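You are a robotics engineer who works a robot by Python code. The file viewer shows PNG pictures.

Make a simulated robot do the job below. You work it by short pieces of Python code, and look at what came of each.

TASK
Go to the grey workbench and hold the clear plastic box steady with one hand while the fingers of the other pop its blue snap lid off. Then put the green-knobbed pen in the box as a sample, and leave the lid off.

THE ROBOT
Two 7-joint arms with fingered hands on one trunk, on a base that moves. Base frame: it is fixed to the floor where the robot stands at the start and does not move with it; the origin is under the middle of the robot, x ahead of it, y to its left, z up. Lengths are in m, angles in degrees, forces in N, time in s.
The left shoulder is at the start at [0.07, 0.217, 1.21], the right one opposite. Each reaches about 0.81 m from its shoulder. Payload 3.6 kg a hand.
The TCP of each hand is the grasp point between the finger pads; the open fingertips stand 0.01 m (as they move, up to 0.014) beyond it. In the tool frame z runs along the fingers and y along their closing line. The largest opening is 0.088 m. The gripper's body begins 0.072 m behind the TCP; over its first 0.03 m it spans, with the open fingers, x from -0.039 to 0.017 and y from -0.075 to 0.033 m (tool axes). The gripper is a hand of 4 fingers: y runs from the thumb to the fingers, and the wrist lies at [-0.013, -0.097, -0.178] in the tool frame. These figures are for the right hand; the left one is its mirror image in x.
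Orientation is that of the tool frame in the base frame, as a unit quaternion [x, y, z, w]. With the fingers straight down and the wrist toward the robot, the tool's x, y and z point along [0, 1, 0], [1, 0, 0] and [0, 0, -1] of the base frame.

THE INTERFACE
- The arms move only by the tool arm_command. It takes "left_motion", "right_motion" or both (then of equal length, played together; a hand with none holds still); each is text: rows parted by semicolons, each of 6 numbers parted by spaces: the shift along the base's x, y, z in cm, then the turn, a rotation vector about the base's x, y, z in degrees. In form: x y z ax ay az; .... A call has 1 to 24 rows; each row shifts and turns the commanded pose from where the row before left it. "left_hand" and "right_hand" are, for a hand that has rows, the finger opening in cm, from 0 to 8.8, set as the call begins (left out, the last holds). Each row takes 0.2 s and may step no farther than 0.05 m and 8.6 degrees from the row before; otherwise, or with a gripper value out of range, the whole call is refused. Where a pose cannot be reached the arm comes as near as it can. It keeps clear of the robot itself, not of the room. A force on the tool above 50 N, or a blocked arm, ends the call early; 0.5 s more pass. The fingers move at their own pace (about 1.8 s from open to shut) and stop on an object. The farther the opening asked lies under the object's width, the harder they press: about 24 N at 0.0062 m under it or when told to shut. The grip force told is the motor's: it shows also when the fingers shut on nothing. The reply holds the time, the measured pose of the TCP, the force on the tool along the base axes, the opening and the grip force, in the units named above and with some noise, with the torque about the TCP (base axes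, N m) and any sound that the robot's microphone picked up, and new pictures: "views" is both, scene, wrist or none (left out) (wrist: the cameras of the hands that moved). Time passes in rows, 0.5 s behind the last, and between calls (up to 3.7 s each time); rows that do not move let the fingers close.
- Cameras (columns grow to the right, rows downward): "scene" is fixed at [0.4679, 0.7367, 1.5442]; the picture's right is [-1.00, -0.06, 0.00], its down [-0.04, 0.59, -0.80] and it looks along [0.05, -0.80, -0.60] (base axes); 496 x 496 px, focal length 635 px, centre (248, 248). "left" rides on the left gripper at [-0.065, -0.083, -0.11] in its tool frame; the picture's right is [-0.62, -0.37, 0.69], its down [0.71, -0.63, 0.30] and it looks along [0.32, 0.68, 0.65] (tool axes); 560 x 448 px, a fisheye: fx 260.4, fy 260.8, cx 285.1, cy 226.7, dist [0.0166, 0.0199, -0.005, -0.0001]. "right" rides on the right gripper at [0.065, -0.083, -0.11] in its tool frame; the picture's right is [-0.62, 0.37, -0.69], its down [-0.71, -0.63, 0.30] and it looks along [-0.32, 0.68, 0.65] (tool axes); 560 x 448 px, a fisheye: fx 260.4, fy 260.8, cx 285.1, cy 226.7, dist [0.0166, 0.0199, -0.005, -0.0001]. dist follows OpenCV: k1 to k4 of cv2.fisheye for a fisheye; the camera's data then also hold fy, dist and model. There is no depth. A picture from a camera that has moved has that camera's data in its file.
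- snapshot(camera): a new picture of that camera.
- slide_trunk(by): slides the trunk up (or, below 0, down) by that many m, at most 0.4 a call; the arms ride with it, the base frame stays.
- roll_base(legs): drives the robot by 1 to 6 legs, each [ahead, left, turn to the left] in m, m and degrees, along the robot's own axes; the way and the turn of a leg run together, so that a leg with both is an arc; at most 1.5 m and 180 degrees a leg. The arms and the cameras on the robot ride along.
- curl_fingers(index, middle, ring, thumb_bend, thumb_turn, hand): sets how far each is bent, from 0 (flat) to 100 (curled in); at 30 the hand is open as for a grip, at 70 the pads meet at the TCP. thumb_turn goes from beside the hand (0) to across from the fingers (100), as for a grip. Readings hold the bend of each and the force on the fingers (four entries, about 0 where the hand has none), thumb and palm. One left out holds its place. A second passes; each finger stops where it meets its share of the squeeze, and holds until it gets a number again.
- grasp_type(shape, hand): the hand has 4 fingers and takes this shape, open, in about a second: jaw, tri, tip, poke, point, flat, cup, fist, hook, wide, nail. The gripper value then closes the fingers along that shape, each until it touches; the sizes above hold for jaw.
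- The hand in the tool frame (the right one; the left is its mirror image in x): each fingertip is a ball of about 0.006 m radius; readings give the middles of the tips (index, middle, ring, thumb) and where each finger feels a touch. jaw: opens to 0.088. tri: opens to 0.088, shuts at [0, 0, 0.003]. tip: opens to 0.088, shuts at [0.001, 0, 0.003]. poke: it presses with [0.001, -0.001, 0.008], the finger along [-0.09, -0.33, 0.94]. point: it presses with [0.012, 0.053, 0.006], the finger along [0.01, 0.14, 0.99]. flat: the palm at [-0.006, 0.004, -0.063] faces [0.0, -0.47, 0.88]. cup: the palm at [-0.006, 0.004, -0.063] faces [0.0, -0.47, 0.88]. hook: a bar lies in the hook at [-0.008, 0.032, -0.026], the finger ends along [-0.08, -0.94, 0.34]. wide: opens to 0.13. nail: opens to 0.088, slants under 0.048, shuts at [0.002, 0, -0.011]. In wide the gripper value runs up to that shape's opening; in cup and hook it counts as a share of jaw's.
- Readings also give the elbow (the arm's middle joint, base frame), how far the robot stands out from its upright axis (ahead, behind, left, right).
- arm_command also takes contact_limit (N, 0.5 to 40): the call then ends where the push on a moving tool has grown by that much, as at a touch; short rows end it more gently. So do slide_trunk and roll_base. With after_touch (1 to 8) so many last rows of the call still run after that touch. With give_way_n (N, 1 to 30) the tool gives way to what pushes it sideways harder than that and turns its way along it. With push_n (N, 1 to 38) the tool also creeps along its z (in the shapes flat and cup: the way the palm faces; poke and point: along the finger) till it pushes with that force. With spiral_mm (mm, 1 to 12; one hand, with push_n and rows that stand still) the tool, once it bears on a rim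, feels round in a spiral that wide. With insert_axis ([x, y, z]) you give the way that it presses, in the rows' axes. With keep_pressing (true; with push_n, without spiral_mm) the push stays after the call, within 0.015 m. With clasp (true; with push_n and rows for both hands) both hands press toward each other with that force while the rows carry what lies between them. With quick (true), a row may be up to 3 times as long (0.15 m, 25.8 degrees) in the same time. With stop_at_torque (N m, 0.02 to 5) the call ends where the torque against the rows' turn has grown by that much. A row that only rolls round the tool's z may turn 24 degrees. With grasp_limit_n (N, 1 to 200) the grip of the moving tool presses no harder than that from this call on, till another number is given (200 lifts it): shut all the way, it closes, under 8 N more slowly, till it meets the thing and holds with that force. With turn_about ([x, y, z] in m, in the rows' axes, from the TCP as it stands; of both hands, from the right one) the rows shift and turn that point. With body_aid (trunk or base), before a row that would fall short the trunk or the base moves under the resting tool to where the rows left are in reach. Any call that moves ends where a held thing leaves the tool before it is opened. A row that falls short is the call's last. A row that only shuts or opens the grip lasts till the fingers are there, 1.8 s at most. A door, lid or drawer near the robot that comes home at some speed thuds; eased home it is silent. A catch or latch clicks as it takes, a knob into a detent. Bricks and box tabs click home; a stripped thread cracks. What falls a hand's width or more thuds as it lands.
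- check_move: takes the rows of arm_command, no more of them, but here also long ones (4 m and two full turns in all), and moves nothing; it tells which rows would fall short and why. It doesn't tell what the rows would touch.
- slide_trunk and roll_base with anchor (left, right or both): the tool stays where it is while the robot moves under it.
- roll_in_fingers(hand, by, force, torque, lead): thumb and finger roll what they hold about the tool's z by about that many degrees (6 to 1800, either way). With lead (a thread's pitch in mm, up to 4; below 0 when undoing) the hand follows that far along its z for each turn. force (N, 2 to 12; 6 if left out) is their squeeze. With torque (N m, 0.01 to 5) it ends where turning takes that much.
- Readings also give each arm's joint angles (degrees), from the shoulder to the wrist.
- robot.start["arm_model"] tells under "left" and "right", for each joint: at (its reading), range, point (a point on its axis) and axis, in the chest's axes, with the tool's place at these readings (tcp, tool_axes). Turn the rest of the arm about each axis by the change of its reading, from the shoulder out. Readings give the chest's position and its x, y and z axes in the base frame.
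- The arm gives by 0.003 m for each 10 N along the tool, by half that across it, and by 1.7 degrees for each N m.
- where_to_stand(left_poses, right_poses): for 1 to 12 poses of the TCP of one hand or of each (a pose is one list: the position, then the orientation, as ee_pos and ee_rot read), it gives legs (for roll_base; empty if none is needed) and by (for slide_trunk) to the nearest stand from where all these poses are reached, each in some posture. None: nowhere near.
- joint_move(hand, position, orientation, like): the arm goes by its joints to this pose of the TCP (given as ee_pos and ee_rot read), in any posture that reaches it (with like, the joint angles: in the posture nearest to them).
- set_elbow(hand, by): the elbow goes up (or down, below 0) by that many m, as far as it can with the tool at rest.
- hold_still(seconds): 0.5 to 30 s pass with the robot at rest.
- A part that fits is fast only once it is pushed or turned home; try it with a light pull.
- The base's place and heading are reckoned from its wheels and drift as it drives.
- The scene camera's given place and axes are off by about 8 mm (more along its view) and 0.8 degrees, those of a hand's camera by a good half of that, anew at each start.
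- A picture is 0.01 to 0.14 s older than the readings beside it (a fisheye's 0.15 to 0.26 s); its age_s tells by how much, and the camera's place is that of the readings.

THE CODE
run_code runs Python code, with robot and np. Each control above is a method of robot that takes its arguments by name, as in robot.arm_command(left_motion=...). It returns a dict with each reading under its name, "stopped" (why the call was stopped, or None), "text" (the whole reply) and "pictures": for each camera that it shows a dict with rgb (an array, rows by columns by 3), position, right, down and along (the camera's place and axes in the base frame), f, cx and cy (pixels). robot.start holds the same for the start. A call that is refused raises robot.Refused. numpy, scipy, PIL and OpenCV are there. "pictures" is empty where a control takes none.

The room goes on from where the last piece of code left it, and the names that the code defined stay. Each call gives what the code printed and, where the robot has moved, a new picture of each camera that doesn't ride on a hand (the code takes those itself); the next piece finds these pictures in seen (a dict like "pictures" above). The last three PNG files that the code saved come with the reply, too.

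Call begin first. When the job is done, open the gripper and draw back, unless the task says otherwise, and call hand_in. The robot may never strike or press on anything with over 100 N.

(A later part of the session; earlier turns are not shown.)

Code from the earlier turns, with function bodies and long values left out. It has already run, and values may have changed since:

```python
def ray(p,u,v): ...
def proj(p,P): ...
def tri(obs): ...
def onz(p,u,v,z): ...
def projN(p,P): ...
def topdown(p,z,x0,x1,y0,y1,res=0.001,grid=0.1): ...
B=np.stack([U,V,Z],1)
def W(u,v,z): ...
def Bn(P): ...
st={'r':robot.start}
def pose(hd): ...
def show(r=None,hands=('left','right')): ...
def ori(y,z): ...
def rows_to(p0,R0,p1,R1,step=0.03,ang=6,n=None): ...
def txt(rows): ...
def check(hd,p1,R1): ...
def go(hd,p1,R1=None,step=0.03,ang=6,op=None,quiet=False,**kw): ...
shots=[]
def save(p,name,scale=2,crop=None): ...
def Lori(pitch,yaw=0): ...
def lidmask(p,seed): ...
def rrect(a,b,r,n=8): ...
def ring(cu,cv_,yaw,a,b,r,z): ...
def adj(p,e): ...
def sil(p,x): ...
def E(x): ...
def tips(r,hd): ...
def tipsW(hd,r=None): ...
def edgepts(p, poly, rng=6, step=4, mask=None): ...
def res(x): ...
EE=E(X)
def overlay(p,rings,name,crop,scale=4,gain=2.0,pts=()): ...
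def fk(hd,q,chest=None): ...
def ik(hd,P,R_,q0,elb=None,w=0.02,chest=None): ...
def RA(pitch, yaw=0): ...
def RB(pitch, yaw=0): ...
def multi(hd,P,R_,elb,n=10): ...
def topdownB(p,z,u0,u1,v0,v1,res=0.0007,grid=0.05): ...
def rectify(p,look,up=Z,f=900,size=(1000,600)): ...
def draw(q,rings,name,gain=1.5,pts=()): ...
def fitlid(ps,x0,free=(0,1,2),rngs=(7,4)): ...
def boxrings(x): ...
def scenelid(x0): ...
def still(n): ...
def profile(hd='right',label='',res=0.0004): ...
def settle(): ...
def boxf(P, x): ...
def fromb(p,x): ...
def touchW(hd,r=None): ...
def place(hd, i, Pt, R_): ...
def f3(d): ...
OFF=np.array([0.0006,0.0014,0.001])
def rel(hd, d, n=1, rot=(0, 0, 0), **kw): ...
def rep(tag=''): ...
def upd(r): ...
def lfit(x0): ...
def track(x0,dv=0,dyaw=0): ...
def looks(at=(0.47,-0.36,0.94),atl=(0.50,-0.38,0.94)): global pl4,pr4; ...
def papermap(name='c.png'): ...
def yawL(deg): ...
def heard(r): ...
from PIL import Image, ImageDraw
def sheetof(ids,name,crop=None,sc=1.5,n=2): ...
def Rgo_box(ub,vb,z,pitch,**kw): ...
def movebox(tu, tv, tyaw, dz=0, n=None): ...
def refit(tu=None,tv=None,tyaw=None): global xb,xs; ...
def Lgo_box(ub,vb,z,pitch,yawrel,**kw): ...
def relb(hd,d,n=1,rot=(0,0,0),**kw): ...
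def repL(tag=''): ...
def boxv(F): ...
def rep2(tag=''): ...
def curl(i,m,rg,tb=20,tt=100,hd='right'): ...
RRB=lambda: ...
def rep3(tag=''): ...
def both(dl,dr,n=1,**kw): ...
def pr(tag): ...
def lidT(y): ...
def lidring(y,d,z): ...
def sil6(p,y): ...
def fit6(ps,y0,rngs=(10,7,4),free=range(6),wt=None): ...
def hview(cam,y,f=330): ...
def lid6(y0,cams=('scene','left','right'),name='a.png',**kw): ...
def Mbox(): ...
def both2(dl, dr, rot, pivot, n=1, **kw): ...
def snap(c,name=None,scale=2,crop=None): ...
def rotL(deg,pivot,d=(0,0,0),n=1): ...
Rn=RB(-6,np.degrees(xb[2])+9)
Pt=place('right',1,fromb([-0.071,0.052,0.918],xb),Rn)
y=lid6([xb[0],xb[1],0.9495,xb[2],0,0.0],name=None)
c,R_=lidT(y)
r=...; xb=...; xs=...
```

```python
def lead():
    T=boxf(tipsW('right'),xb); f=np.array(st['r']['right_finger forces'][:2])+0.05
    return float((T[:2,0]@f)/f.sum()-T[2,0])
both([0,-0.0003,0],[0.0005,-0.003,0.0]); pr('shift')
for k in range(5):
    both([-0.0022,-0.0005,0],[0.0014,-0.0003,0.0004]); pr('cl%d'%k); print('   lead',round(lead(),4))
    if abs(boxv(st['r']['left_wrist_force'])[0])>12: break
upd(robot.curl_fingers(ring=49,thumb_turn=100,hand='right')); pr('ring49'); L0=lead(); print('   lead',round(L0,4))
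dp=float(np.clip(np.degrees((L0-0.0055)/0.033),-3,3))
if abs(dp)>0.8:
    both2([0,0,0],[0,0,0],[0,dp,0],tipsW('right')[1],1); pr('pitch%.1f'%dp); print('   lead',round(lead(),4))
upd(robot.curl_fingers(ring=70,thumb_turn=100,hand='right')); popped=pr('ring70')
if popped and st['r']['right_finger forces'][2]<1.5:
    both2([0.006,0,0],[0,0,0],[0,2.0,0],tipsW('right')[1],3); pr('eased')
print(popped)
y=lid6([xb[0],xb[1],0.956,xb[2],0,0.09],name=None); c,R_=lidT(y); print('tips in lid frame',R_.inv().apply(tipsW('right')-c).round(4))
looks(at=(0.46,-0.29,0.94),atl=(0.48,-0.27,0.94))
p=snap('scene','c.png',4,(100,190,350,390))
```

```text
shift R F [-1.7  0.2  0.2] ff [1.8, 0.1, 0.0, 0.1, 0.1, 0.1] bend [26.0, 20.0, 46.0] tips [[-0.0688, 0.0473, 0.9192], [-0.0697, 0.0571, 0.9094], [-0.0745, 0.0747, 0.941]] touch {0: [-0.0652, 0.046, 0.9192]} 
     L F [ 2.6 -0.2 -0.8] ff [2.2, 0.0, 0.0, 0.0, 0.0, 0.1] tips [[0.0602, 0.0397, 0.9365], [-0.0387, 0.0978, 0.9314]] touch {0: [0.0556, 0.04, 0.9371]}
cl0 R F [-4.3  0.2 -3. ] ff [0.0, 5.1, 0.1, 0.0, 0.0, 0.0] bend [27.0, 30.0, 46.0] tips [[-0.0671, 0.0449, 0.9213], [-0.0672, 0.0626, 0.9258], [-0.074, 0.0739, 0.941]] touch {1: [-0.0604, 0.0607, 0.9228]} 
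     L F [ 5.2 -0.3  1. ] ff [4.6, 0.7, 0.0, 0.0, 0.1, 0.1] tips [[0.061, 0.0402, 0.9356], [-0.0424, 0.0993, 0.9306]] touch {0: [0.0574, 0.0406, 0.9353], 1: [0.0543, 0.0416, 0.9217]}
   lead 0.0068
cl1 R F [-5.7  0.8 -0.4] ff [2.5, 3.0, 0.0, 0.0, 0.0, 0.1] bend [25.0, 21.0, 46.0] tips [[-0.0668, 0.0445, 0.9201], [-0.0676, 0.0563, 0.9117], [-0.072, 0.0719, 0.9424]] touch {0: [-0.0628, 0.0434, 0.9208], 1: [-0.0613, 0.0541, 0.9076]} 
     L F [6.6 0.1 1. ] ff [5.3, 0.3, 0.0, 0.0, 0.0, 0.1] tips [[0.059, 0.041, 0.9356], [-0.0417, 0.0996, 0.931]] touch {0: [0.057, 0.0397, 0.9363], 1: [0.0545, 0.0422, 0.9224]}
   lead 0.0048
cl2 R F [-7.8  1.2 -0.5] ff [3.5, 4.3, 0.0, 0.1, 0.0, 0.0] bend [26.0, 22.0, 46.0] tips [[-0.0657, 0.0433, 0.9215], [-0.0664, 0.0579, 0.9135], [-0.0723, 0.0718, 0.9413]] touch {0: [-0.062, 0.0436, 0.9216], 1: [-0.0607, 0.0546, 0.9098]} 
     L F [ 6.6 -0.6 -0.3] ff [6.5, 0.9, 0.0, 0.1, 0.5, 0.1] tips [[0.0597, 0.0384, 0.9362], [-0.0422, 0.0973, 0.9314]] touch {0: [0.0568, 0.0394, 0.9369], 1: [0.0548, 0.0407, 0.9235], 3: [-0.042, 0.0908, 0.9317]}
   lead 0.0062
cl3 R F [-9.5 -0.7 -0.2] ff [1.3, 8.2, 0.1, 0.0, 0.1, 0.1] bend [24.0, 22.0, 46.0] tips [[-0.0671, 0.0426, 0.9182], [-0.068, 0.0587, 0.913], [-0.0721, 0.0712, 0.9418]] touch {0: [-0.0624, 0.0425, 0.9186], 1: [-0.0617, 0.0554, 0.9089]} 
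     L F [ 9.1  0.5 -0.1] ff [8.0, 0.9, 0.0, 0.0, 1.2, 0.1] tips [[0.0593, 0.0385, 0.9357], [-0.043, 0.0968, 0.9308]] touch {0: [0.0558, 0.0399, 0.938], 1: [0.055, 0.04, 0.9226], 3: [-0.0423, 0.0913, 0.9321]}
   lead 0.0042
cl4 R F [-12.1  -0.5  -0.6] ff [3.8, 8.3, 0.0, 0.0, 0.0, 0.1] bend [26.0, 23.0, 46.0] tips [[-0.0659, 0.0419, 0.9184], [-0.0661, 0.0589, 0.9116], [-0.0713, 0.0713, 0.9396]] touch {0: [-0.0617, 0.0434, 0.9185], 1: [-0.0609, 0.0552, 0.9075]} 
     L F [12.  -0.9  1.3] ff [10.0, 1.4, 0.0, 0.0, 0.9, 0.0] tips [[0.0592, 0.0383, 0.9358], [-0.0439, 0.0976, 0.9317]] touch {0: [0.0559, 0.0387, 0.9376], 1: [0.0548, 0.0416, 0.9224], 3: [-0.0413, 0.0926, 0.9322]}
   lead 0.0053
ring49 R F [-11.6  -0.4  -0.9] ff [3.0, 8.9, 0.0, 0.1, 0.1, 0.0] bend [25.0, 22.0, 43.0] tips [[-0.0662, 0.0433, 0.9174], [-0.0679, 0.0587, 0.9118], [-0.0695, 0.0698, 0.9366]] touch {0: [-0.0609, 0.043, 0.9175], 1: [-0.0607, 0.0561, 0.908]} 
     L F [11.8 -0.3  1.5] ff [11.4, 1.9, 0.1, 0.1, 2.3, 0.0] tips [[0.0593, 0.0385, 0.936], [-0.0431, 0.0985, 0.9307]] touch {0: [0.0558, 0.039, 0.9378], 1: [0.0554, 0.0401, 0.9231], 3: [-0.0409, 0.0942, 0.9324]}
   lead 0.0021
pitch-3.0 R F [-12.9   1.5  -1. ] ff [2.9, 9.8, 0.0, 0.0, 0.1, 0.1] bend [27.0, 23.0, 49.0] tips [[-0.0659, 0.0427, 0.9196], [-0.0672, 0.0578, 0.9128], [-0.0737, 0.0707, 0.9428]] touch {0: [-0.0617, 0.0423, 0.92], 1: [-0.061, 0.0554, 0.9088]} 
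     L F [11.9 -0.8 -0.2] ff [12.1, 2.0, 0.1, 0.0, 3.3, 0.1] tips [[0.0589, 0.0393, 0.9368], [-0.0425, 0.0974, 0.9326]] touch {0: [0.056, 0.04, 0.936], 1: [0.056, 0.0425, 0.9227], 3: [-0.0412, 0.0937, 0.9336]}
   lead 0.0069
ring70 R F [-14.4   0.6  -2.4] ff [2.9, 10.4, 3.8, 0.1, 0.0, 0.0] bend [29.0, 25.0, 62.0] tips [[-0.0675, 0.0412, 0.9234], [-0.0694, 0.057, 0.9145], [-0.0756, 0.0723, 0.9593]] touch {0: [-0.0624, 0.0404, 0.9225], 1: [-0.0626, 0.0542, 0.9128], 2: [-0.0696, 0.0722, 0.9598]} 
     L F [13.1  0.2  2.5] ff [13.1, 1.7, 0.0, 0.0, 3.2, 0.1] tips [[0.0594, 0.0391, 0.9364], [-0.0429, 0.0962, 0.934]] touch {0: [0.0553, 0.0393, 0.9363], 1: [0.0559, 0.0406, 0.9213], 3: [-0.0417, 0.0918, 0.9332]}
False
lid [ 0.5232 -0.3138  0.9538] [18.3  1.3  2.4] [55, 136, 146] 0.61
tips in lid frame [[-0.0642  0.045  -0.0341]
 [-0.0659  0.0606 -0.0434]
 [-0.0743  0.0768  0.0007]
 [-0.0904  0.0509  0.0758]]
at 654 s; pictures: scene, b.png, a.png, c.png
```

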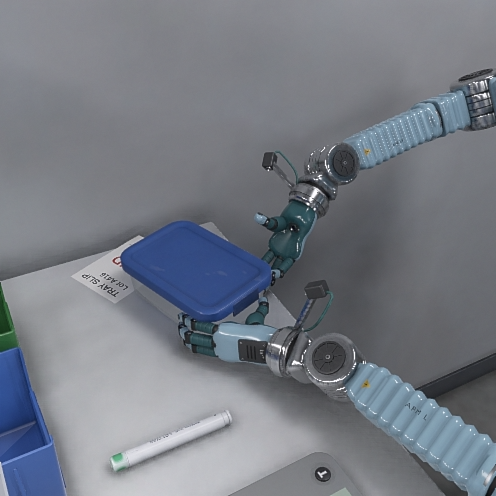

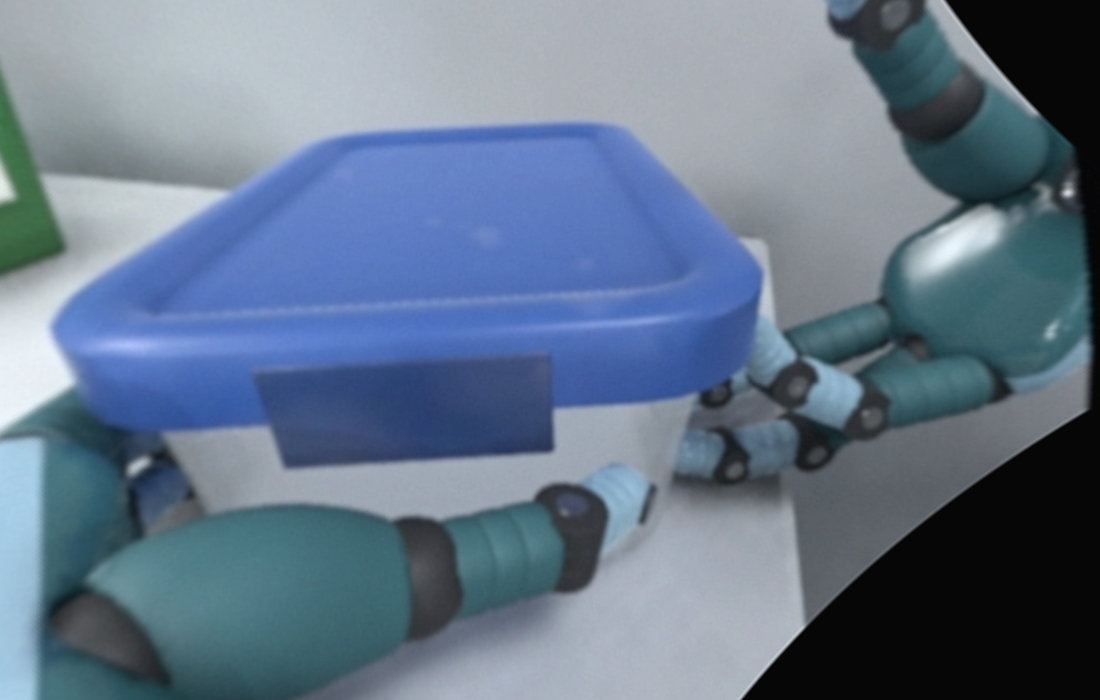

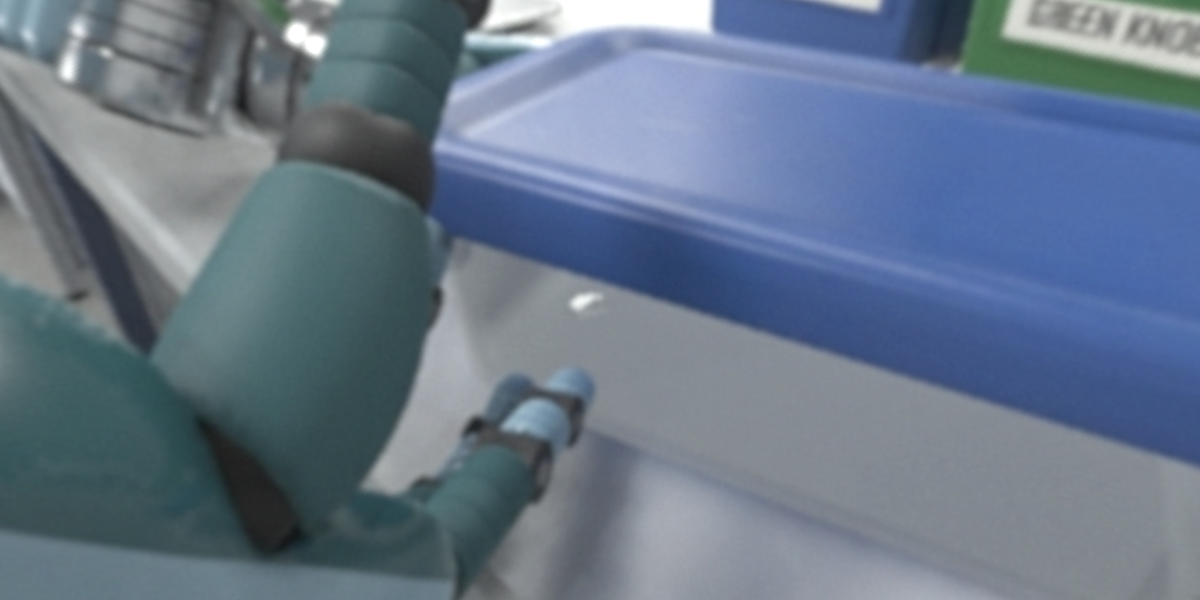

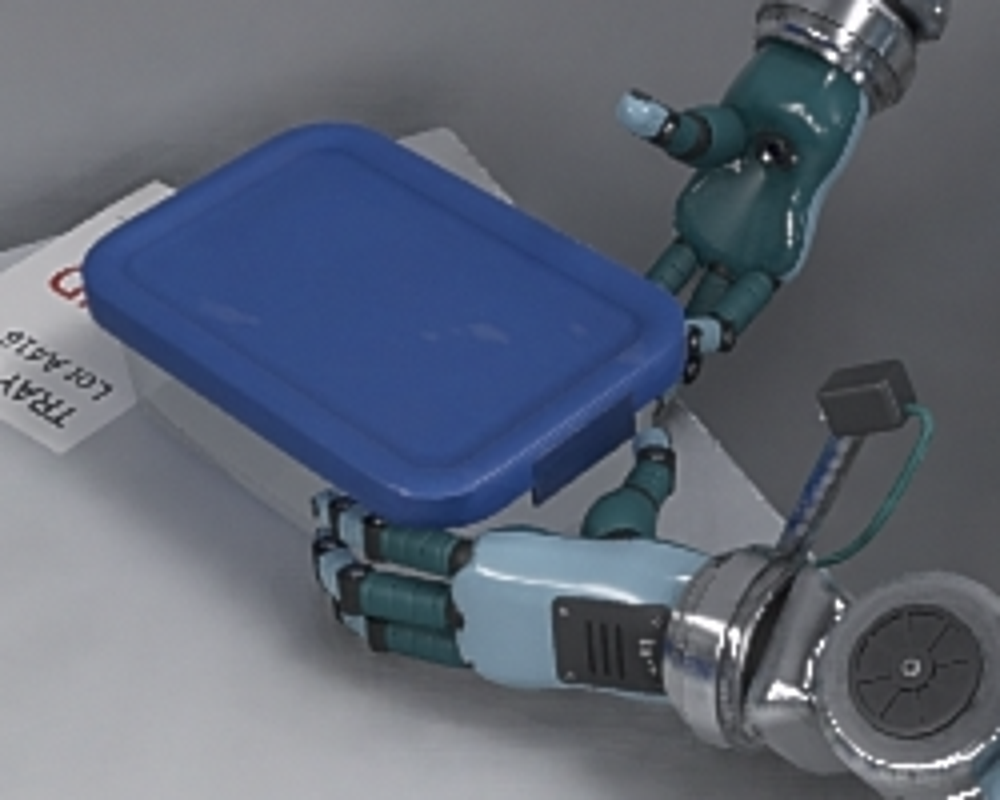

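```python
def bodyring(y,dz=-0.0485,a=0.0555,b=0.091,r=0.021):
    P=rrect(a,b,r,16); c,R_=lidT(y); return (B@(R_.apply(np.c_[P,np.full(len(P),dz)])+c).T).T
def cmp(idx,key,yl,look,f=900,size=(900,620)):
    p=adj(shots[idx][1],EE[key]); q=rectify(p,W(*look),f=f,size=size)
    qq=rectify(p,B@np.array(yl[:3]),f=330,size=(800,600))
    yl=fit6([qq],yl,free=(0,1,2,3),rngs=(8,4))
    c,R_=lidT(yl); cb=c+R_.apply([0,0,-0.0485])
    yf=np.array([cb[0],cb[1],0.9485,yl[3],0,0])
    return draw(q,[(bodyring(yl),(255,0,0)),(bodyring(yf),(0,200,0)),(lidring(yl,0,0),(255,255,0))],None,gain=2.0)
idr=[i for i,(c,p) in enumerate(shots) if c=='right'][-6:]; idl=[i for i,(c,p) in enumerate(shots) if c=='left'][-6:]; print(idr,idl)
y_now=y.copy(); y_flat=np.array([0.5298,-0.3149,0.9485,np.radians(23.8),0,0])
a=cmp(idr[-3],'R',y_flat,(0.48,-0.32,0.925)); b=cmp(idr[-1],'R',y_now,(0.48,-0.32,0.925))
Image.fromarray(np.hstack([a,b])).save('a.png')
a=cmp(idl[-3],'L',y_flat,(0.47,-0.26,0.925)); b=cmp(idl[-1],'L',y_now,(0.47,-0.26,0.925))
Image.fromarray(np.hstack([a,b])).save('b.png')
```

```text
[291, 293, 298, 301, 311, 313] [290, 292, 297, 300, 310, 312]
lid [ 0.5303 -0.3149  0.9493] [23.2  0.   0. ] [141] 0.69
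lid [ 0.5241 -0.3143  0.9533] [18.2  1.3  2.4] [141] 0.42
lid [ 0.5285 -0.3143  0.948 ] [23.5  0.   0. ] [129] 0.64
lid [ 0.5232 -0.3135  0.9538] [18.5  1.3  2.4] [139] 0.65
at 654 s; pictures: a.png, b.png
```

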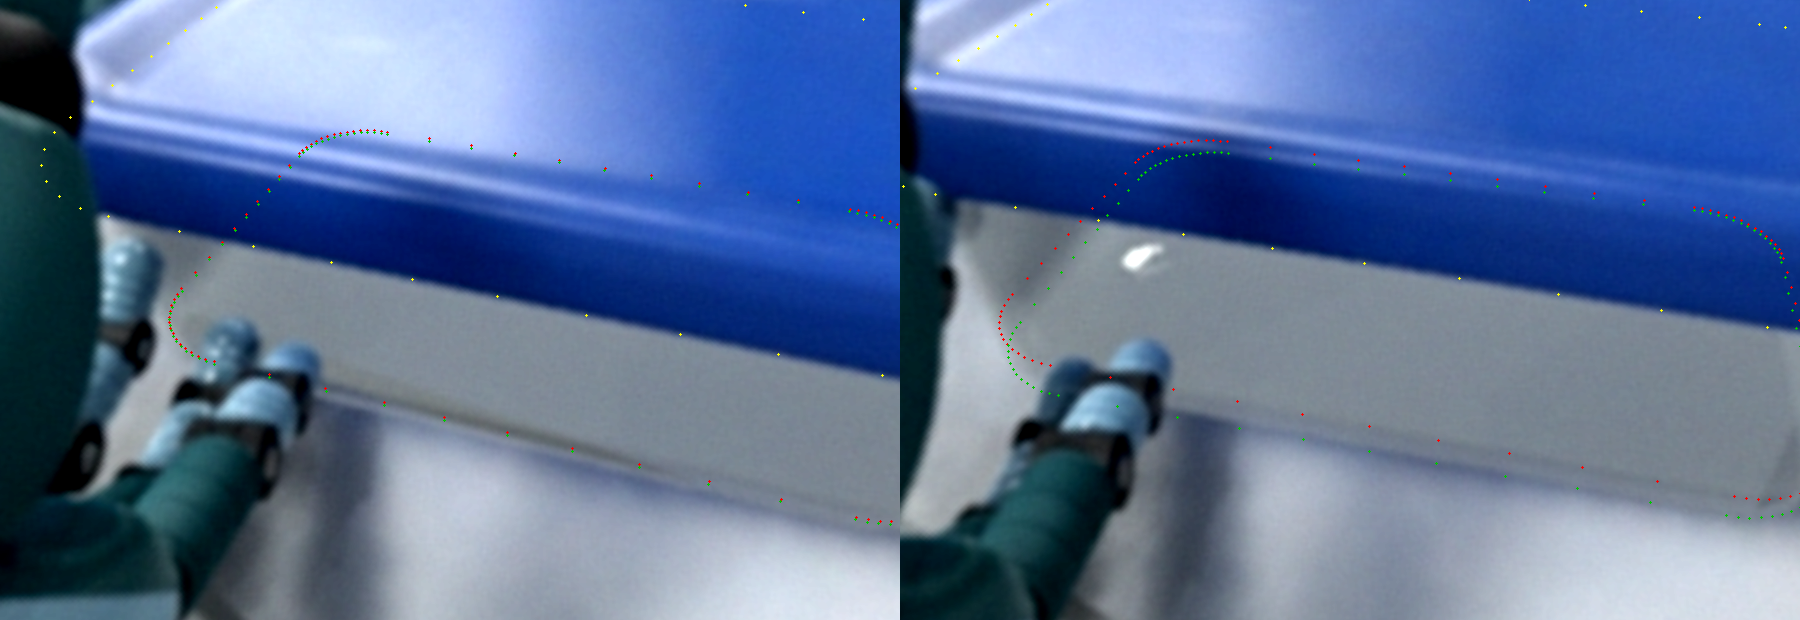

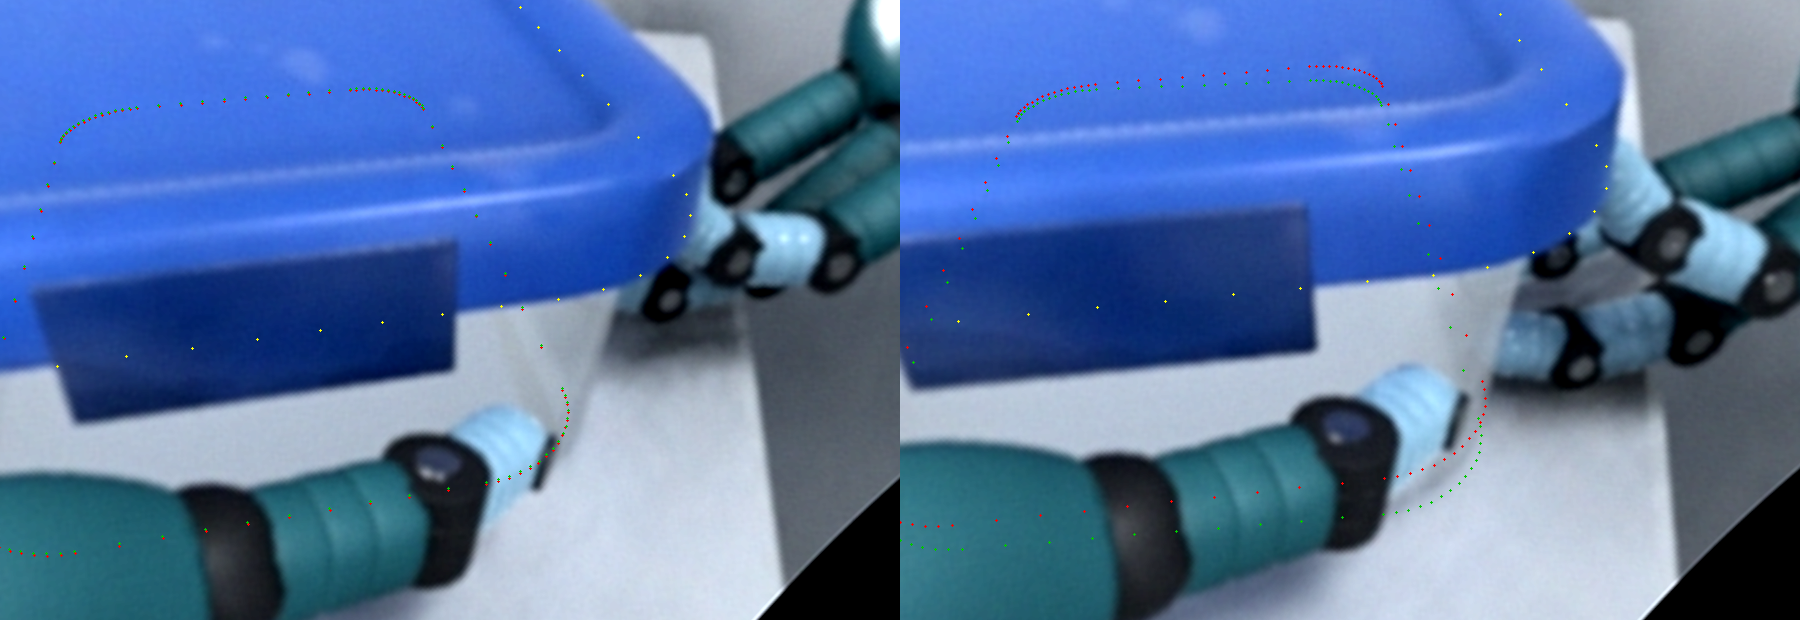

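```python
upd(robot.curl_fingers(ring=54,thumb_turn=100,hand='right')); pr('ring54')
upd(robot.curl_fingers(ring=46,thumb_turn=100,hand='right')); pr('ring46')
both([0.006,0.001,0.0],[-0.005,0,0.0005],2); pr('un')
both([0.0015,0,0.0],[-0.007,0,0.001],2); pr('un2')
relb('right',[-0.018,0,0.004],3); pr('off')
y=lid6([0.522,-0.311,0.949,np.radians(19),0,0],name=None)
r=upd(robot.grasp_type(shape='jaw',hand='right'))
r=upd(robot.arm_command(right_motion=still(6),right_hand=3.2)); print(r['right_fingertips'])
refit(y[0],y[1],np.degrees(y[3])); repL(); papermap()
```

```text
ring54 R F [-13.4   0.5  -0.2] ff [1.8, 11.0, 0.3, 0.1, 0.0, 0.1] bend [26.0, 22.0, 53.0] tips [[-0.0665, 0.0414, 0.919], [-0.0681, 0.0584, 0.9124], [-0.0711, 0.0755, 0.9509]] touch {0: [-0.0624, 0.0416, 0.9188], 1: [-0.0612, 0.056, 0.9077]} 
     L F [13.5  1.1  0.6] ff [15.1, 1.1, 0.1, 0.1, 4.6, 0.0] tips [[0.0586, 0.0398, 0.9353], [-0.0426, 0.0966, 0.932]] touch {0: [0.055, 0.0396, 0.9362], 1: [0.0543, 0.0413, 0.922], 3: [-0.0418, 0.0928, 0.931]}
ring46 R F [-13.9  -0.1   0.6] ff [0.5, 12.6, 0.0, 0.1, 0.0, 0.1] bend [25.0, 22.0, 46.0] tips [[-0.068, 0.0418, 0.9169], [-0.0672, 0.0593, 0.9114], [-0.0734, 0.0714, 0.9413]] touch {0: [-0.0627, 0.042, 0.9174], 1: [-0.0624, 0.0569, 0.9084]} 
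     L F [13.1 -0.1  0.9] ff [13.2, 0.7, 0.0, 0.0, 3.8, 0.0] tips [[0.0566, 0.0397, 0.9363], [-0.0446, 0.0969, 0.9322]] touch {0: [0.0543, 0.0396, 0.9363], 1: [0.0529, 0.0415, 0.9214], 3: [-0.0429, 0.0932, 0.9328]}
un R F [-8.4 -0.7 -1.6] ff [4.5, 5.1, 0.0, 0.0, 0.0, 0.1] bend [30.0, 22.0, 46.0] tips [[-0.0705, 0.0439, 0.923], [-0.0706, 0.0585, 0.9134], [-0.0766, 0.0708, 0.9413]] touch {0: [-0.0661, 0.0428, 0.9206], 1: [-0.0641, 0.0559, 0.9099]} 
     L F [9.1 0.1 1.3] ff [10.9, 0.0, 0.1, 0.1, 2.9, 0.1] tips [[0.0562, 0.0397, 0.9359], [-0.0396, 0.0961, 0.934]] touch {0: [0.0525, 0.0395, 0.9357], 3: [-0.0398, 0.0917, 0.934]}
un2 R F [-4.5  0.3 -1.4] ff [2.1, 2.5, 0.0, 0.1, 0.1, 0.1] bend [32.0, 22.0, 46.0] tips [[-0.076, 0.0477, 0.9277], [-0.0754, 0.0591, 0.9161], [-0.0826, 0.0719, 0.9437]] touch {0: [-0.0717, 0.0474, 0.9259], 1: [-0.0708, 0.0564, 0.9116]} 
     L F [ 4.3 -0.6 -0.1] ff [4.2, 0.0, 0.0, 0.1, 0.2, 0.0] tips [[0.0544, 0.0397, 0.9358], [-0.04, 0.0954, 0.9312]] touch {0: [0.0498, 0.0392, 0.9363]}
off R F [ 0.5 -0.5 -0.3] ff [0.0, 0.1, 0.1, 0.0, 0.1, 0.0] bend [27.0, 26.0, 46.0] tips [[-0.0908, 0.0441, 0.9292], [-0.0905, 0.0619, 0.9288], [-0.0973, 0.0721, 0.9508]] touch {} 
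     L F [-0.3  0.3  0. ] ff [0.0, 0.0, 0.0, 0.0, 0.1, 0.0] tips [[0.0542, 0.038, 0.9363], [-0.0445, 0.0965, 0.9309]] touch {}
lid [ 0.5151 -0.3178  0.9492] [20.5 -0.   0.4] [53, 126, 143] 0.96
[[0.0056, 0.0213, 0.0044], [-0.0083, 0.0217, 0.0025], [-0.0226, 0.0221, -0.0003], [0.0001, -0.0218, 0.0015]]
fit [ 0.5147 -0.3156  0.3513] [43] 0.39
box [ 0.5153 -0.3142] 20.2
 L F [0.3 0.5 0.2] ff [0.1, 0.1, 0.0, 0.1, 0.0, 0.0] open 0.102 tips [[0.0665, 0.0394, 0.9356], [0.068, 0.0399, 0.9205], [0.0718, 0.0465, 0.9084], [-0.031, 0.1001, 0.9298]] touch {} | R F [-0.4 -0.3  0.3]
at 663 s; pictures: scene, c.png
```

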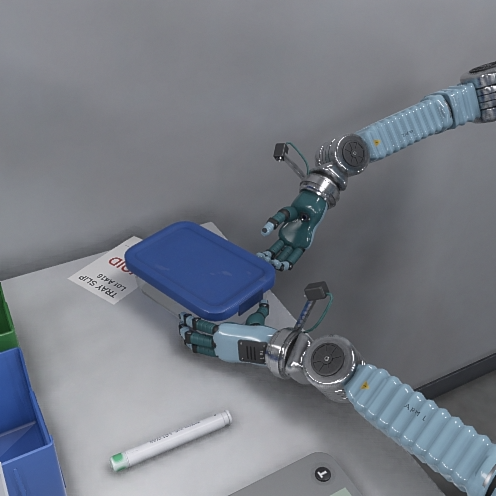

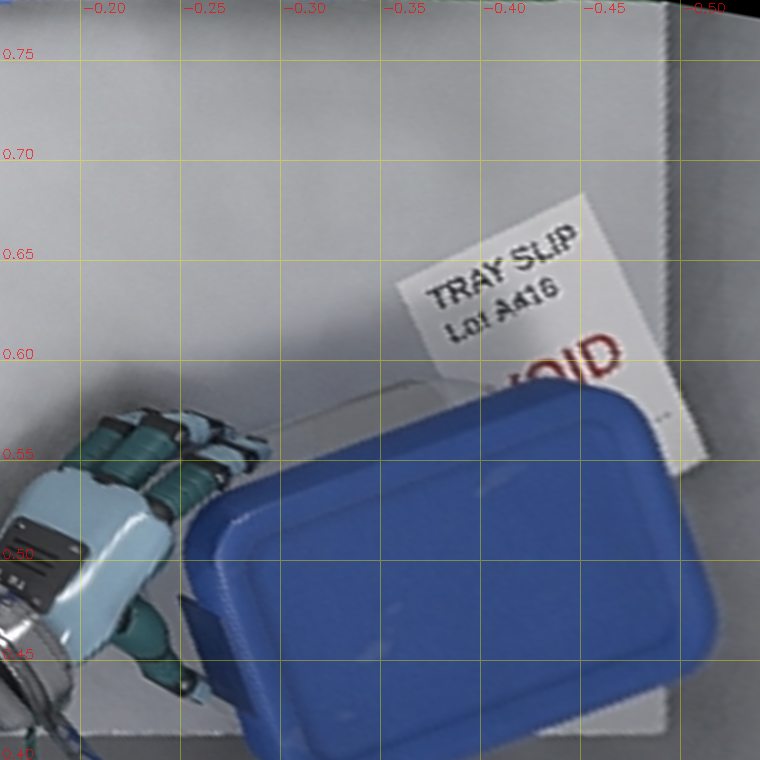

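```python
Rn=RB(10,np.degrees(xb[2])-4)
r=go('right',B@fromb([-0.097,0.0,0.9635],xb),Rn,step=0.012,ang=3,contact_limit=5,quiet=True); pr('R set')
Pt=place('right',1,fromb([-0.074,0.008,0.9405],xb),Rn)
r=go('right',Pt,Rn,step=0.005,ang=2,contact_limit=4,quiet=True); pr('near')
for k in range(12):
    relb('right',[0.0013,0,0],1); r=st['r']; print(k,r['right_finger forces'],r['left_finger forces'],boxf(tipsW('right'),xb)[1].round(4))
    if sum(r['left_finger forces'][:3])>0.45 and sum(r['right_finger forces'][:3])>0.4: break
refit(); pr('fit'); show(hands=('right',))
y=lid6([xb[0],xb[1],0.949,xb[2],0,0],name=None); c,R_=lidT(y); print('tips in lid frame',R_.inv().apply(tipsW('right')-c).round(4))
```

```text
R set R F [ 0.1 -0.8  0.1] ff [0.1, 0.0, 0.1, 0.0, 0.1, 0.1] bend [56.0, 55.0, 55.0] tips [[-0.098, -0.0046, 0.9402], [-0.0982, 0.0085, 0.9411], [-0.1, 0.023, 0.9411]] touch {} 
     L F [ 0.4 -0.7  0.7] ff [0.1, 0.1, 0.1, 0.1, 0.1, 0.0] tips [[0.0666, 0.0392, 0.9354], [-0.0309, 0.0999, 0.9296]] touch {}
near R F [-0.3 -0.4  0. ] ff [0.0, 0.0, 0.0, 0.1, 0.1, 0.0] bend [56.0, 55.0, 55.0] tips [[-0.0749, -0.0053, 0.9408], [-0.0751, 0.0078, 0.9417], [-0.0769, 0.0223, 0.9419]] touch {} 
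     L F [-0.1 -0.3  0.3] ff [0.0, 0.0, 0.0, 0.0, 0.0, 0.0] tips [[0.0666, 0.0394, 0.9355], [-0.0309, 0.1001, 0.9297]] touch {}
0 [0.1, 0.0, 0.1, 0.0, 0.0, 0.1] [0.0, 0.0, 0.1, 0.0, 0.1, 0.1] [-0.0736  0.0072  0.9407]
1 [0.1, 0.5, 0.1, 0.0, 0.1, 0.1] [0.0, 0.0, 0.0, 0.0, 0.1, 0.1] [-0.0712  0.0069  0.9422]
2 [0.0, 0.5, 0.0, 0.0, 0.0, 0.1] [0.0, 0.0, 0.0, 0.0, 0.1, 0.0] [-0.0682  0.0077  0.9409]
3 [0.0, 0.0, 0.0, 0.0, 0.0, 0.0] [0.1, 0.0, 0.0, 0.0, 0.0, 0.0] [-0.0677  0.0092  0.9416]
4 [0.1, 0.8, 0.0, 0.1, 0.0, 0.0] [0.0, 0.0, 0.0, 0.0, 0.1, 0.0] [-0.0674  0.0087  0.9418]
5 [0.0, 0.8, 0.0, 0.0, 0.1, 0.1] [0.5, 0.0, 0.0, 0.0, 0.0, 0.1] [-0.0659  0.008   0.9413]
fit [ 0.5199 -0.3141  0.3497] [36] 0.25
box [ 0.5205 -0.3127] 20.1
fit R F [-0.1  0.2  0. ] ff [0.0, 0.8, 0.0, 0.0, 0.1, 0.1] bend [56.0, 55.0, 55.0] tips [[-0.0718, -0.0057, 0.9406], [-0.0714, 0.0082, 0.9413], [-0.0738, 0.022, 0.9416]] touch {1: [-0.0646, 0.0122, 0.9407]} 
     L F [ 0.   0.  -0.5] ff [0.5, 0.0, 0.0, 0.0, 0.0, 0.1] tips [[0.0614, 0.0398, 0.9355], [-0.0363, 0.1001, 0.9297]] touch {0: [0.0569, 0.0392, 0.9355]}
t 670.9 stopped: None
  right uvz [ 0.454  -0.338   0.9633] y [-0.17 -0.05 -0.98] z [ 0.95  0.27 -0.18] F [-0.2  0.1  0. ] T [0.01 0.02 0.02] open 0.0317 grip 0.1
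      elbow [-0.023 -0.378  1.104] q [52.6, 51.1, -61.7, 94.7, -103.7, 47.5, -13.0] ff [0.0, 0.8, 0.0, 0.0, 0.1, 0.1] bend [56.0, 55.0, 55.0, 55.0, 100.0]
   left_touch [[-0.0061, 0.0538, 0.0003], None, None, None]
   right_touch [None, [-0.0135, 0.0212, 0.0096], None, None]
lid [ 0.5209 -0.3178  0.9474] [19.8 -0.1 -0.7] [44, 79, 125] 0.59
tips in lid frame [[-0.0705 -0.001  -0.006 ]
 [-0.0701  0.0129 -0.0052]
 [-0.0726  0.0266 -0.0049]
 [-0.064   0.0032  0.0378]]
at 671 s; pictures: scene
```

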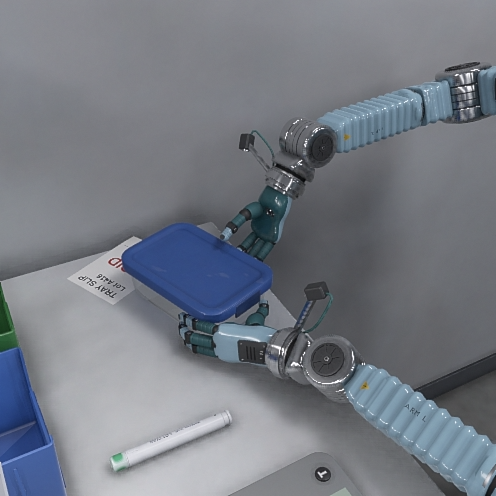

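```python
relb('right',[-0.001,0,-0.0005],1,right_hand=2.2); pr('2.2')
relb('right',[-0.0006,0,0],1,right_hand=1.6); pr('1.6')
r=upd(robot.arm_command(right_motion=still(8),right_hand=0,grasp_limit_n=18)); pr('pinched'); print(r['right_opening'],r['right_grip_force'])
y=lid6(y,name=None); c,R_=lidT(y); print('tips in lid frame',R_.inv().apply(tipsW('right')-c).round(4))
y0lid=y.copy()
```

```text
2.2 R F [-0.1  0.1 -0.9] ff [5.5, 2.2, 0.0, 0.0, 5.7, 0.0] bend [64.0, 62.0, 60.0] tips [[-0.0713, -0.0058, 0.9487], [-0.0718, 0.008, 0.9469], [-0.0732, 0.0224, 0.9467]] touch {0: [-0.0713, -0.0059, 0.9537], 1: [-0.0672, 0.0114, 0.9488], 3: [-0.0682, -0.0006, 0.9693]} 
     L F [ 0.1 -0.3 -0.6] ff [0.7, 0.1, 0.1, 0.0, 0.0, 0.1] tips [[0.0625, 0.0405, 0.9341], [-0.0365, 0.1003, 0.9297]] touch {0: [0.057, 0.0402, 0.9352]}
1.6 R F [-1.5  0.3 -0.5] ff [0.1, 0.8, 0.1, 0.1, 0.2, 0.0] bend [62.0, 62.0, 62.0] tips [[-0.0709, -0.0068, 0.9481], [-0.07, 0.0072, 0.9477], [-0.0737, 0.022, 0.9484]] touch {1: [-0.0649, 0.0101, 0.949]} 
     L F [ 0.7  0.3 -0.6] ff [0.8, 0.0, 0.1, 0.1, 0.0, 0.1] tips [[0.0607, 0.041, 0.9357], [-0.0365, 0.1002, 0.9296]] touch {0: [0.0555, 0.0404, 0.935]}
pinched R F [-1.8  0.7 -0.7] ff [9.7, 7.1, 3.9, 0.1, 18.3, 0.0] bend [65.0, 65.0, 65.0] tips [[-0.0714, -0.0084, 0.9506], [-0.0705, 0.0087, 0.9506], [-0.0713, 0.0233, 0.9514]] touch {0: [-0.0702, -0.008, 0.9533], 1: [-0.0682, 0.0088, 0.9542], 2: [-0.0718, 0.0226, 0.9541], 3: [-0.0668, -0.0008, 0.9721]} 
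     L F [ 1.8 -0.1 -0.4] ff [1.3, 0.0, 0.0, 0.1, 0.1, 0.0] tips [[0.0608, 0.0411, 0.9358], [-0.0364, 0.1002, 0.9297]] touch {0: [0.0564, 0.0408, 0.9358]}
0.0103 18.3
lid [ 0.5225 -0.3176  0.9492] [21.3  0.4  0.1] [50, 76, 125] 0.66
tips in lid frame [[-0.0716 -0.0017  0.0013]
 [-0.0703  0.0154  0.0012]
 [-0.0709  0.03    0.0018]
 [-0.068   0.0062  0.0255]]
at 674 s; pictures: scene
```

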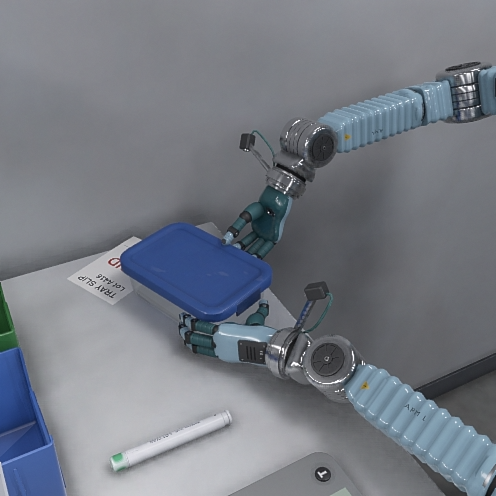

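```python
def liftstep(dz,du=0,pitch=0,roll=0):
    global y
    P=Bn(pose('right')[0]); r=relb('right',[du,0,dz],1,rot=(roll,pitch,0))
    y=y+np.array([0,0,dz,0,0,0]); y=lid6(y,name=None,rngs=(8,4))
    r=st['r']; print('   R F',boxv(r['right_wrist_force']).round(1),r['right_finger forces'],'L',r['left_finger forces'],'TCP',boxf(Bn(pose('right')[0]),xb)[0].round(4))
for k in range(4):
    tv=np.degrees(y[5]); tu=np.degrees(y[4])
    liftstep(0.002,-0.0004 if k==0 else 0,float(np.clip(-0.6-tv,-2,1)),float(np.clip(-0.6*tu,-1,1)))
r=upd(robot.hold_still(seconds=1.5)); print(boxv(r['right_mean force']),boxv(r['left_mean force']))
snap('right'); snap('left')
a=cmp(len(shots)-2,'R',y,(0.48,-0.33,0.925),f=700); b=cmp(len(shots)-1,'L',y,(0.47,-0.27,0.925))
Image.fromarray(np.hstack([a,b])).save('a.png')
```

```text
lid [ 0.5223 -0.3172  0.9497] [21.5  0.6 -0.6] [50, 93, 120] 0.78
   R F [-0.7  0.4 -0.8] [9.6, 7.7, 3.7, 0.1, 17.7, 0.1] L [1.0, 0.1, 0.0, 0.1, 0.1, 0.0] TCP [-0.0721 -0.0005  0.9632]
lid [ 0.5222 -0.3184  0.9508] [21.1  0.7  1.6] [50, 73, 124] 0.69
   R F [-1.9 -0.1 -1. ] [9.6, 8.5, 3.6, 0.1, 18.0, 0.1] L [1.2, 0.0, 0.1, 0.1, 0.0, 0.0] TCP [-0.0729 -0.0004  0.9665]
lid [ 0.5235 -0.3177  0.9527] [21.9  0.3  1.8] [54, 99, 130] 1.4
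   R F [-0.8  0.2 -1.4] [9.7, 9.3, 3.2, 0.0, 17.2, 0.1] L [0.7, 0.0, 0.0, 0.0, 0.0, 0.1] TCP [-0.0724 -0.001   0.9674]
lid [ 0.5209 -0.3182  0.9538] [19.9  2.1  3.3] [52, 68, 120] 0.64
   R F [ 0.1  0.8 -2.5] [10.2, 9.7, 2.9, 0.0, 17.0, 0.0] L [0.6, 0.1, 0.0, 0.0, 0.0, 0.0] TCP [-0.0718 -0.0005  0.9699]
[-0.8002  0.2206 -1.48  ] [ 0.5565 -0.2352 -0.01  ]
lid [ 0.5209 -0.3193  0.9539] [18.9  2.1  3.3] [141] 0.53
lid [ 0.5233 -0.32    0.9539] [19.7  2.1  3.3] [86] 0.43
at 678 s; pictures: scene, a.png
```

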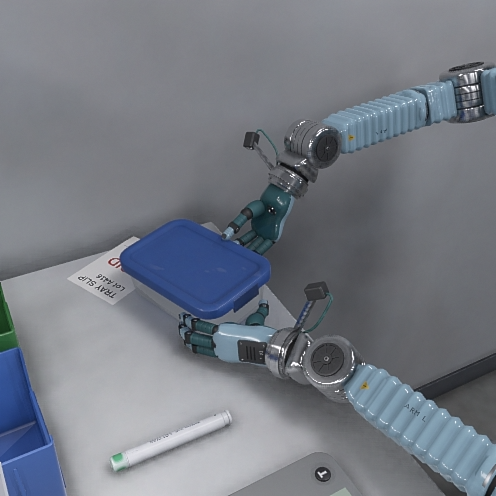

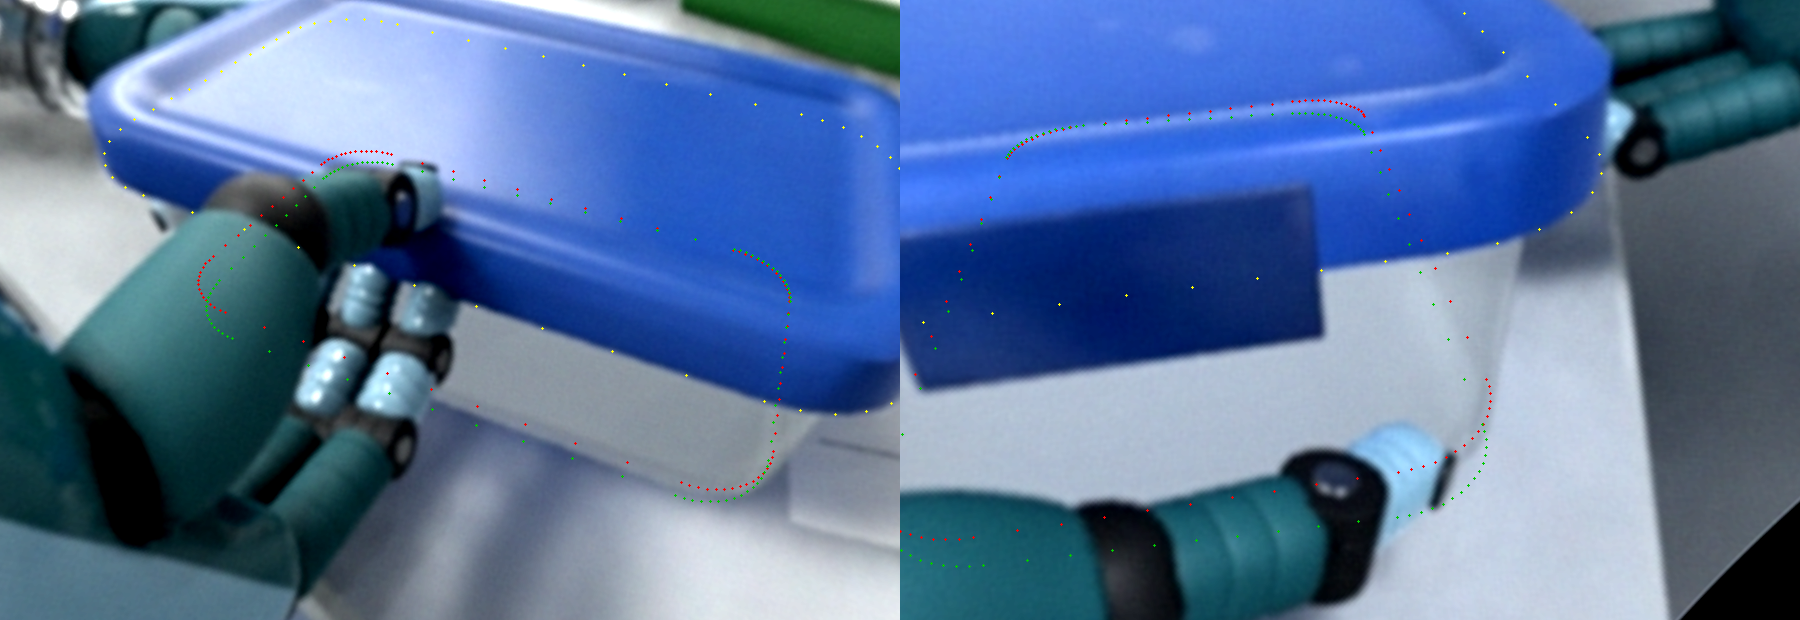

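```python
r=robot.snapshot(camera='scene'); print([k for k in r.keys()]); print(r['text'])
pr('now'); r=st['r']; print(r['right_touch'], r['right_fingertips'])
```

```text
['stopped', 'text', 'taken', 'pictures']
taken
now R F [-1.   0.1 -1.6] ff [10.6, 10.2, 3.0, 0.0, 16.8, 0.0] bend [66.0, 67.0, 67.0] tips [[-0.0706, -0.0073, 0.9599], [-0.0691, 0.0076, 0.9587], [-0.0716, 0.0225, 0.96]] touch {0: [-0.0695, -0.0079, 0.9624], 1: [-0.0646, 0.0095, 0.9612], 2: [-0.0704, 0.0221, 0.9631], 3: [-0.068, -0.0009, 0.979]} 
     L F [ 0.1 -0.3 -0.4] ff [0.6, 0.0, 0.0, 0.0, 0.0, 0.0] tips [[0.0618, 0.0405, 0.935], [-0.0364, 0.1001, 0.9296]] touch {0: [0.0567, 0.0393, 0.9347]}
[[0.0069, 0.0072, 0.0034], [-0.0108, 0.0077, 0.0073], [-0.023, 0.0063, 0.0005], [0.0001, -0.0095, 0.0028]] [[0.0063, 0.0098, 0.0026], [-0.0087, 0.0107, 0.0032], [-0.0233, 0.0095, -0.0004], [0.0007, -0.014, 0.0029]]
at 678 s; pictures: none, as the robot has not moved
```

```python
relb('right',[0,0,-0.0075],4,rot=(0,7.5,0)); pr('down')
r=upd(robot.arm_command(right_motion=still(3),right_hand=2.8)); pr('open')
y=lid6([y[0],y[1],0.9485,y[3],0,0],name=None); refit(y[0],y[1]+0.004,np.degrees(y[3])); pr('fit'); show(hands=('right',))
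c,R_=lidT(y); print('tips in lid frame',R_.inv().apply(tipsW('right')-c).round(4))
```

```text
down R F [-0.6 -0.1  0.5] ff [10.3, 4.0, 4.7, 0.0, 19.0, 0.0] bend [65.0, 65.0, 65.0] tips [[-0.0717, -0.0076, 0.9515], [-0.0702, 0.007, 0.9512], [-0.073, 0.0215, 0.951]] touch {0: [-0.0718, -0.0077, 0.9536], 1: [-0.0694, 0.0076, 0.9532], 2: [-0.0725, 0.0219, 0.9555], 3: [-0.0668, -0.0011, 0.9718]} 
     L F [ 0.8  0.3 -0.2] ff [0.9, 0.1, 0.1, 0.1, 0.0, 0.0] tips [[0.0624, 0.0408, 0.9349], [-0.0363, 0.1003, 0.9295]] touch {0: [0.0561, 0.0403, 0.9349]}
SOUND: heard snap
open R F [0.5 0.2 0.3] ff [0.1, 0.1, 0.1, 0.0, 0.0, 0.0] bend [58.0, 57.0, 57.0] tips [[-0.0734, -0.0066, 0.9426], [-0.073, 0.0079, 0.9421], [-0.0745, 0.0211, 0.9406]] touch {} 
     L F [ 0.  -0.4 -0.1] ff [0.4, 0.0, 0.0, 0.1, 0.0, 0.0] tips [[0.0615, 0.0399, 0.9348], [-0.0363, 0.1003, 0.9294]] touch {0: [0.0559, 0.04, 0.935]}
lid [ 0.5218 -0.3186  0.9476] [20.9 -0.1 -0.6] [48, 76, 158] 0.74
fit [ 0.5208 -0.3151  0.3695] [36] 0.19
box [ 0.5214 -0.3137] 21.2
fit R F [0.5 0.1 0.3] ff [0.1, 0.1, 0.1, 0.0, 0.0, 0.0] bend [58.0, 57.0, 57.0] tips [[-0.074, -0.0038, 0.9426], [-0.0733, 0.0107, 0.9421], [-0.0746, 0.0239, 0.9406]] touch {} 
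     L F [ 0.  -0.4 -0.1] ff [0.4, 0.0, 0.0, 0.1, 0.0, 0.0] tips [[0.0618, 0.0399, 0.9348], [-0.0348, 0.1023, 0.9294]] touch {0: [0.0562, 0.0402, 0.935]}
t 681.3 stopped: None
  right uvz [ 0.4533 -0.3385  0.9621] y [-0.2  -0.08 -0.98] z [ 0.94  0.27 -0.22] F [0.4 0.3 0.3] T [ 0.04  0.01 -0.02] open 0.0292 grip 0.1
      elbow [-0.02  -0.38   1.106] q [53.7, 50.8, -62.3, 95.0, -105.8, 50.1, -11.8] ff [0.1, 0.1, 0.1, 0.0, 0.0, 0.0] bend [58.0, 57.0, 57.0, 57.0, 100.0]
   left_touch [[-0.0059, 0.0526, 0.0003], None, None, None]
   heard snap
tips in lid frame [[-0.0726  0.0005 -0.0043]
 [-0.072   0.015  -0.0048]
 [-0.0733  0.0282 -0.0062]
 [-0.0637  0.0059  0.0353]]
at 681 s; pictures: scene
```

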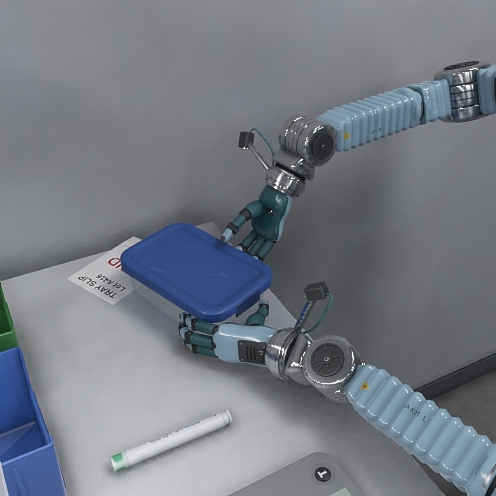

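```python
r=upd(robot.arm_command(right_motion=still(6),right_hand=0,grasp_limit_n=16)); pr('pinch')
row=np.r_[B@np.array([-0.002,0.017,0])*100/6,0,0,0]
r=upd(robot.arm_command(left_motion=txt([row]*6),right_motion=txt([row]*6))); 
r=upd(robot.arm_command(right_motion=still(3),right_hand=3.2,grasp_limit_n=200))
refit(xb[0]-0.002,xb[1]+0.017,np.degrees(xb[2])); pr('moved')
relb('right',[-0.022,0,0.0],3); relb('right',[0,0.02,0.014],3)
r=curl(28,27,46,10); r=curl(28,27,46,10); r=settle(); print(r['right_bend'],r['right_fingertips'])
refit()
Rn=RB(-3,np.degrees(xb[2])+8)
Pt=place('right',2,fromb([-0.092,0.072,0.943],xb),Rn)
r=go('right',Pt,Rn,step=0.006,ang=2.5,quiet=True,contact_limit=5); pr('set'); show(hands=('right',))
papermap()
```

```text
pinch R F [ 0.4 -0.3  0.6] ff [7.5, 4.6, 2.6, 0.0, 13.9, 0.0] bend [65.0, 65.0, 65.0] tips [[-0.0731, -0.0029, 0.9498], [-0.0709, 0.0109, 0.9489], [-0.073, 0.0259, 0.9501]] touch {0: [-0.0728, -0.0027, 0.9541], 1: [-0.0706, 0.0105, 0.9531], 2: [-0.0721, 0.0263, 0.9541], 3: [-0.0674, 0.0014, 0.9705]} 
     L F [ 1.1 -0.  -0.4] ff [0.3, 0.1, 0.0, 0.1, 0.0, 0.0] tips [[0.0613, 0.0413, 0.9348], [-0.0348, 0.1023, 0.9294]] touch {}
fit [ 0.518  -0.3013  0.3377] [37] 0.25
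box [ 0.5186 -0.2999] 19.4
moved R F [ 0.1  0.8 -0.5] ff [0.0, 0.0, 0.0, 0.0, 0.0, 0.1] bend [55.0, 55.0, 55.0] tips [[-0.0744, -0.0026, 0.9388], [-0.0744, 0.0103, 0.9389], [-0.0751, 0.0252, 0.9384]] touch {} 
     L F [ 1.1 -0.6 -0.2] ff [0.1, 0.0, 0.1, 0.0, 0.0, 0.0] tips [[0.0618, 0.046, 0.9343], [-0.0366, 0.1043, 0.9279]] touch {}
[28.0, 27.0, 46.0, 13.0, 95.0] [[0.0056, 0.0519, 0.0005], [-0.0096, 0.0533, 0.0035], [-0.0237, 0.0327, 0.0004], [0.0013, -0.062, -0.0042]]
fit [ 0.518  -0.3011  0.3389] [36] 0.22
box [ 0.5186 -0.2997] 19.5
set R F [-0.2 -0.   0.1] ff [0.0, 0.0, 0.0, 0.0, 0.0, 0.0] bend [28.0, 27.0, 46.0] tips [[-0.0861, 0.0419, 0.9222], [-0.0853, 0.0574, 0.921], [-0.0914, 0.0707, 0.9414]] touch {} 
     L F [0.  0.3 0. ] ff [0.0, 0.1, 0.0, 0.1, 0.1, 0.0] tips [[0.0615, 0.0441, 0.9331], [-0.0365, 0.1042, 0.9279]] touch {}
t 694.0 stopped: None
  right uvz [ 0.4181 -0.2855  0.974 ] y [ 0.04  0.03 -1.  ] z [0.88 0.46 0.05] F [-0.2 -0.1  0.1] T [-0.02 -0.01 -0.03] open 0.0994 grip 0.0
      elbow [-0.073 -0.38   1.102] q [43.5, 59.1, -59.3, 104.2, -84.9, 34.1, -35.7] ff [0.0, 0.0, 0.0, 0.0, 0.0, 0.0] bend [28.0, 27.0, 46.0, 12.0, 95.0]
at 694 s; pictures: scene, c.png
```

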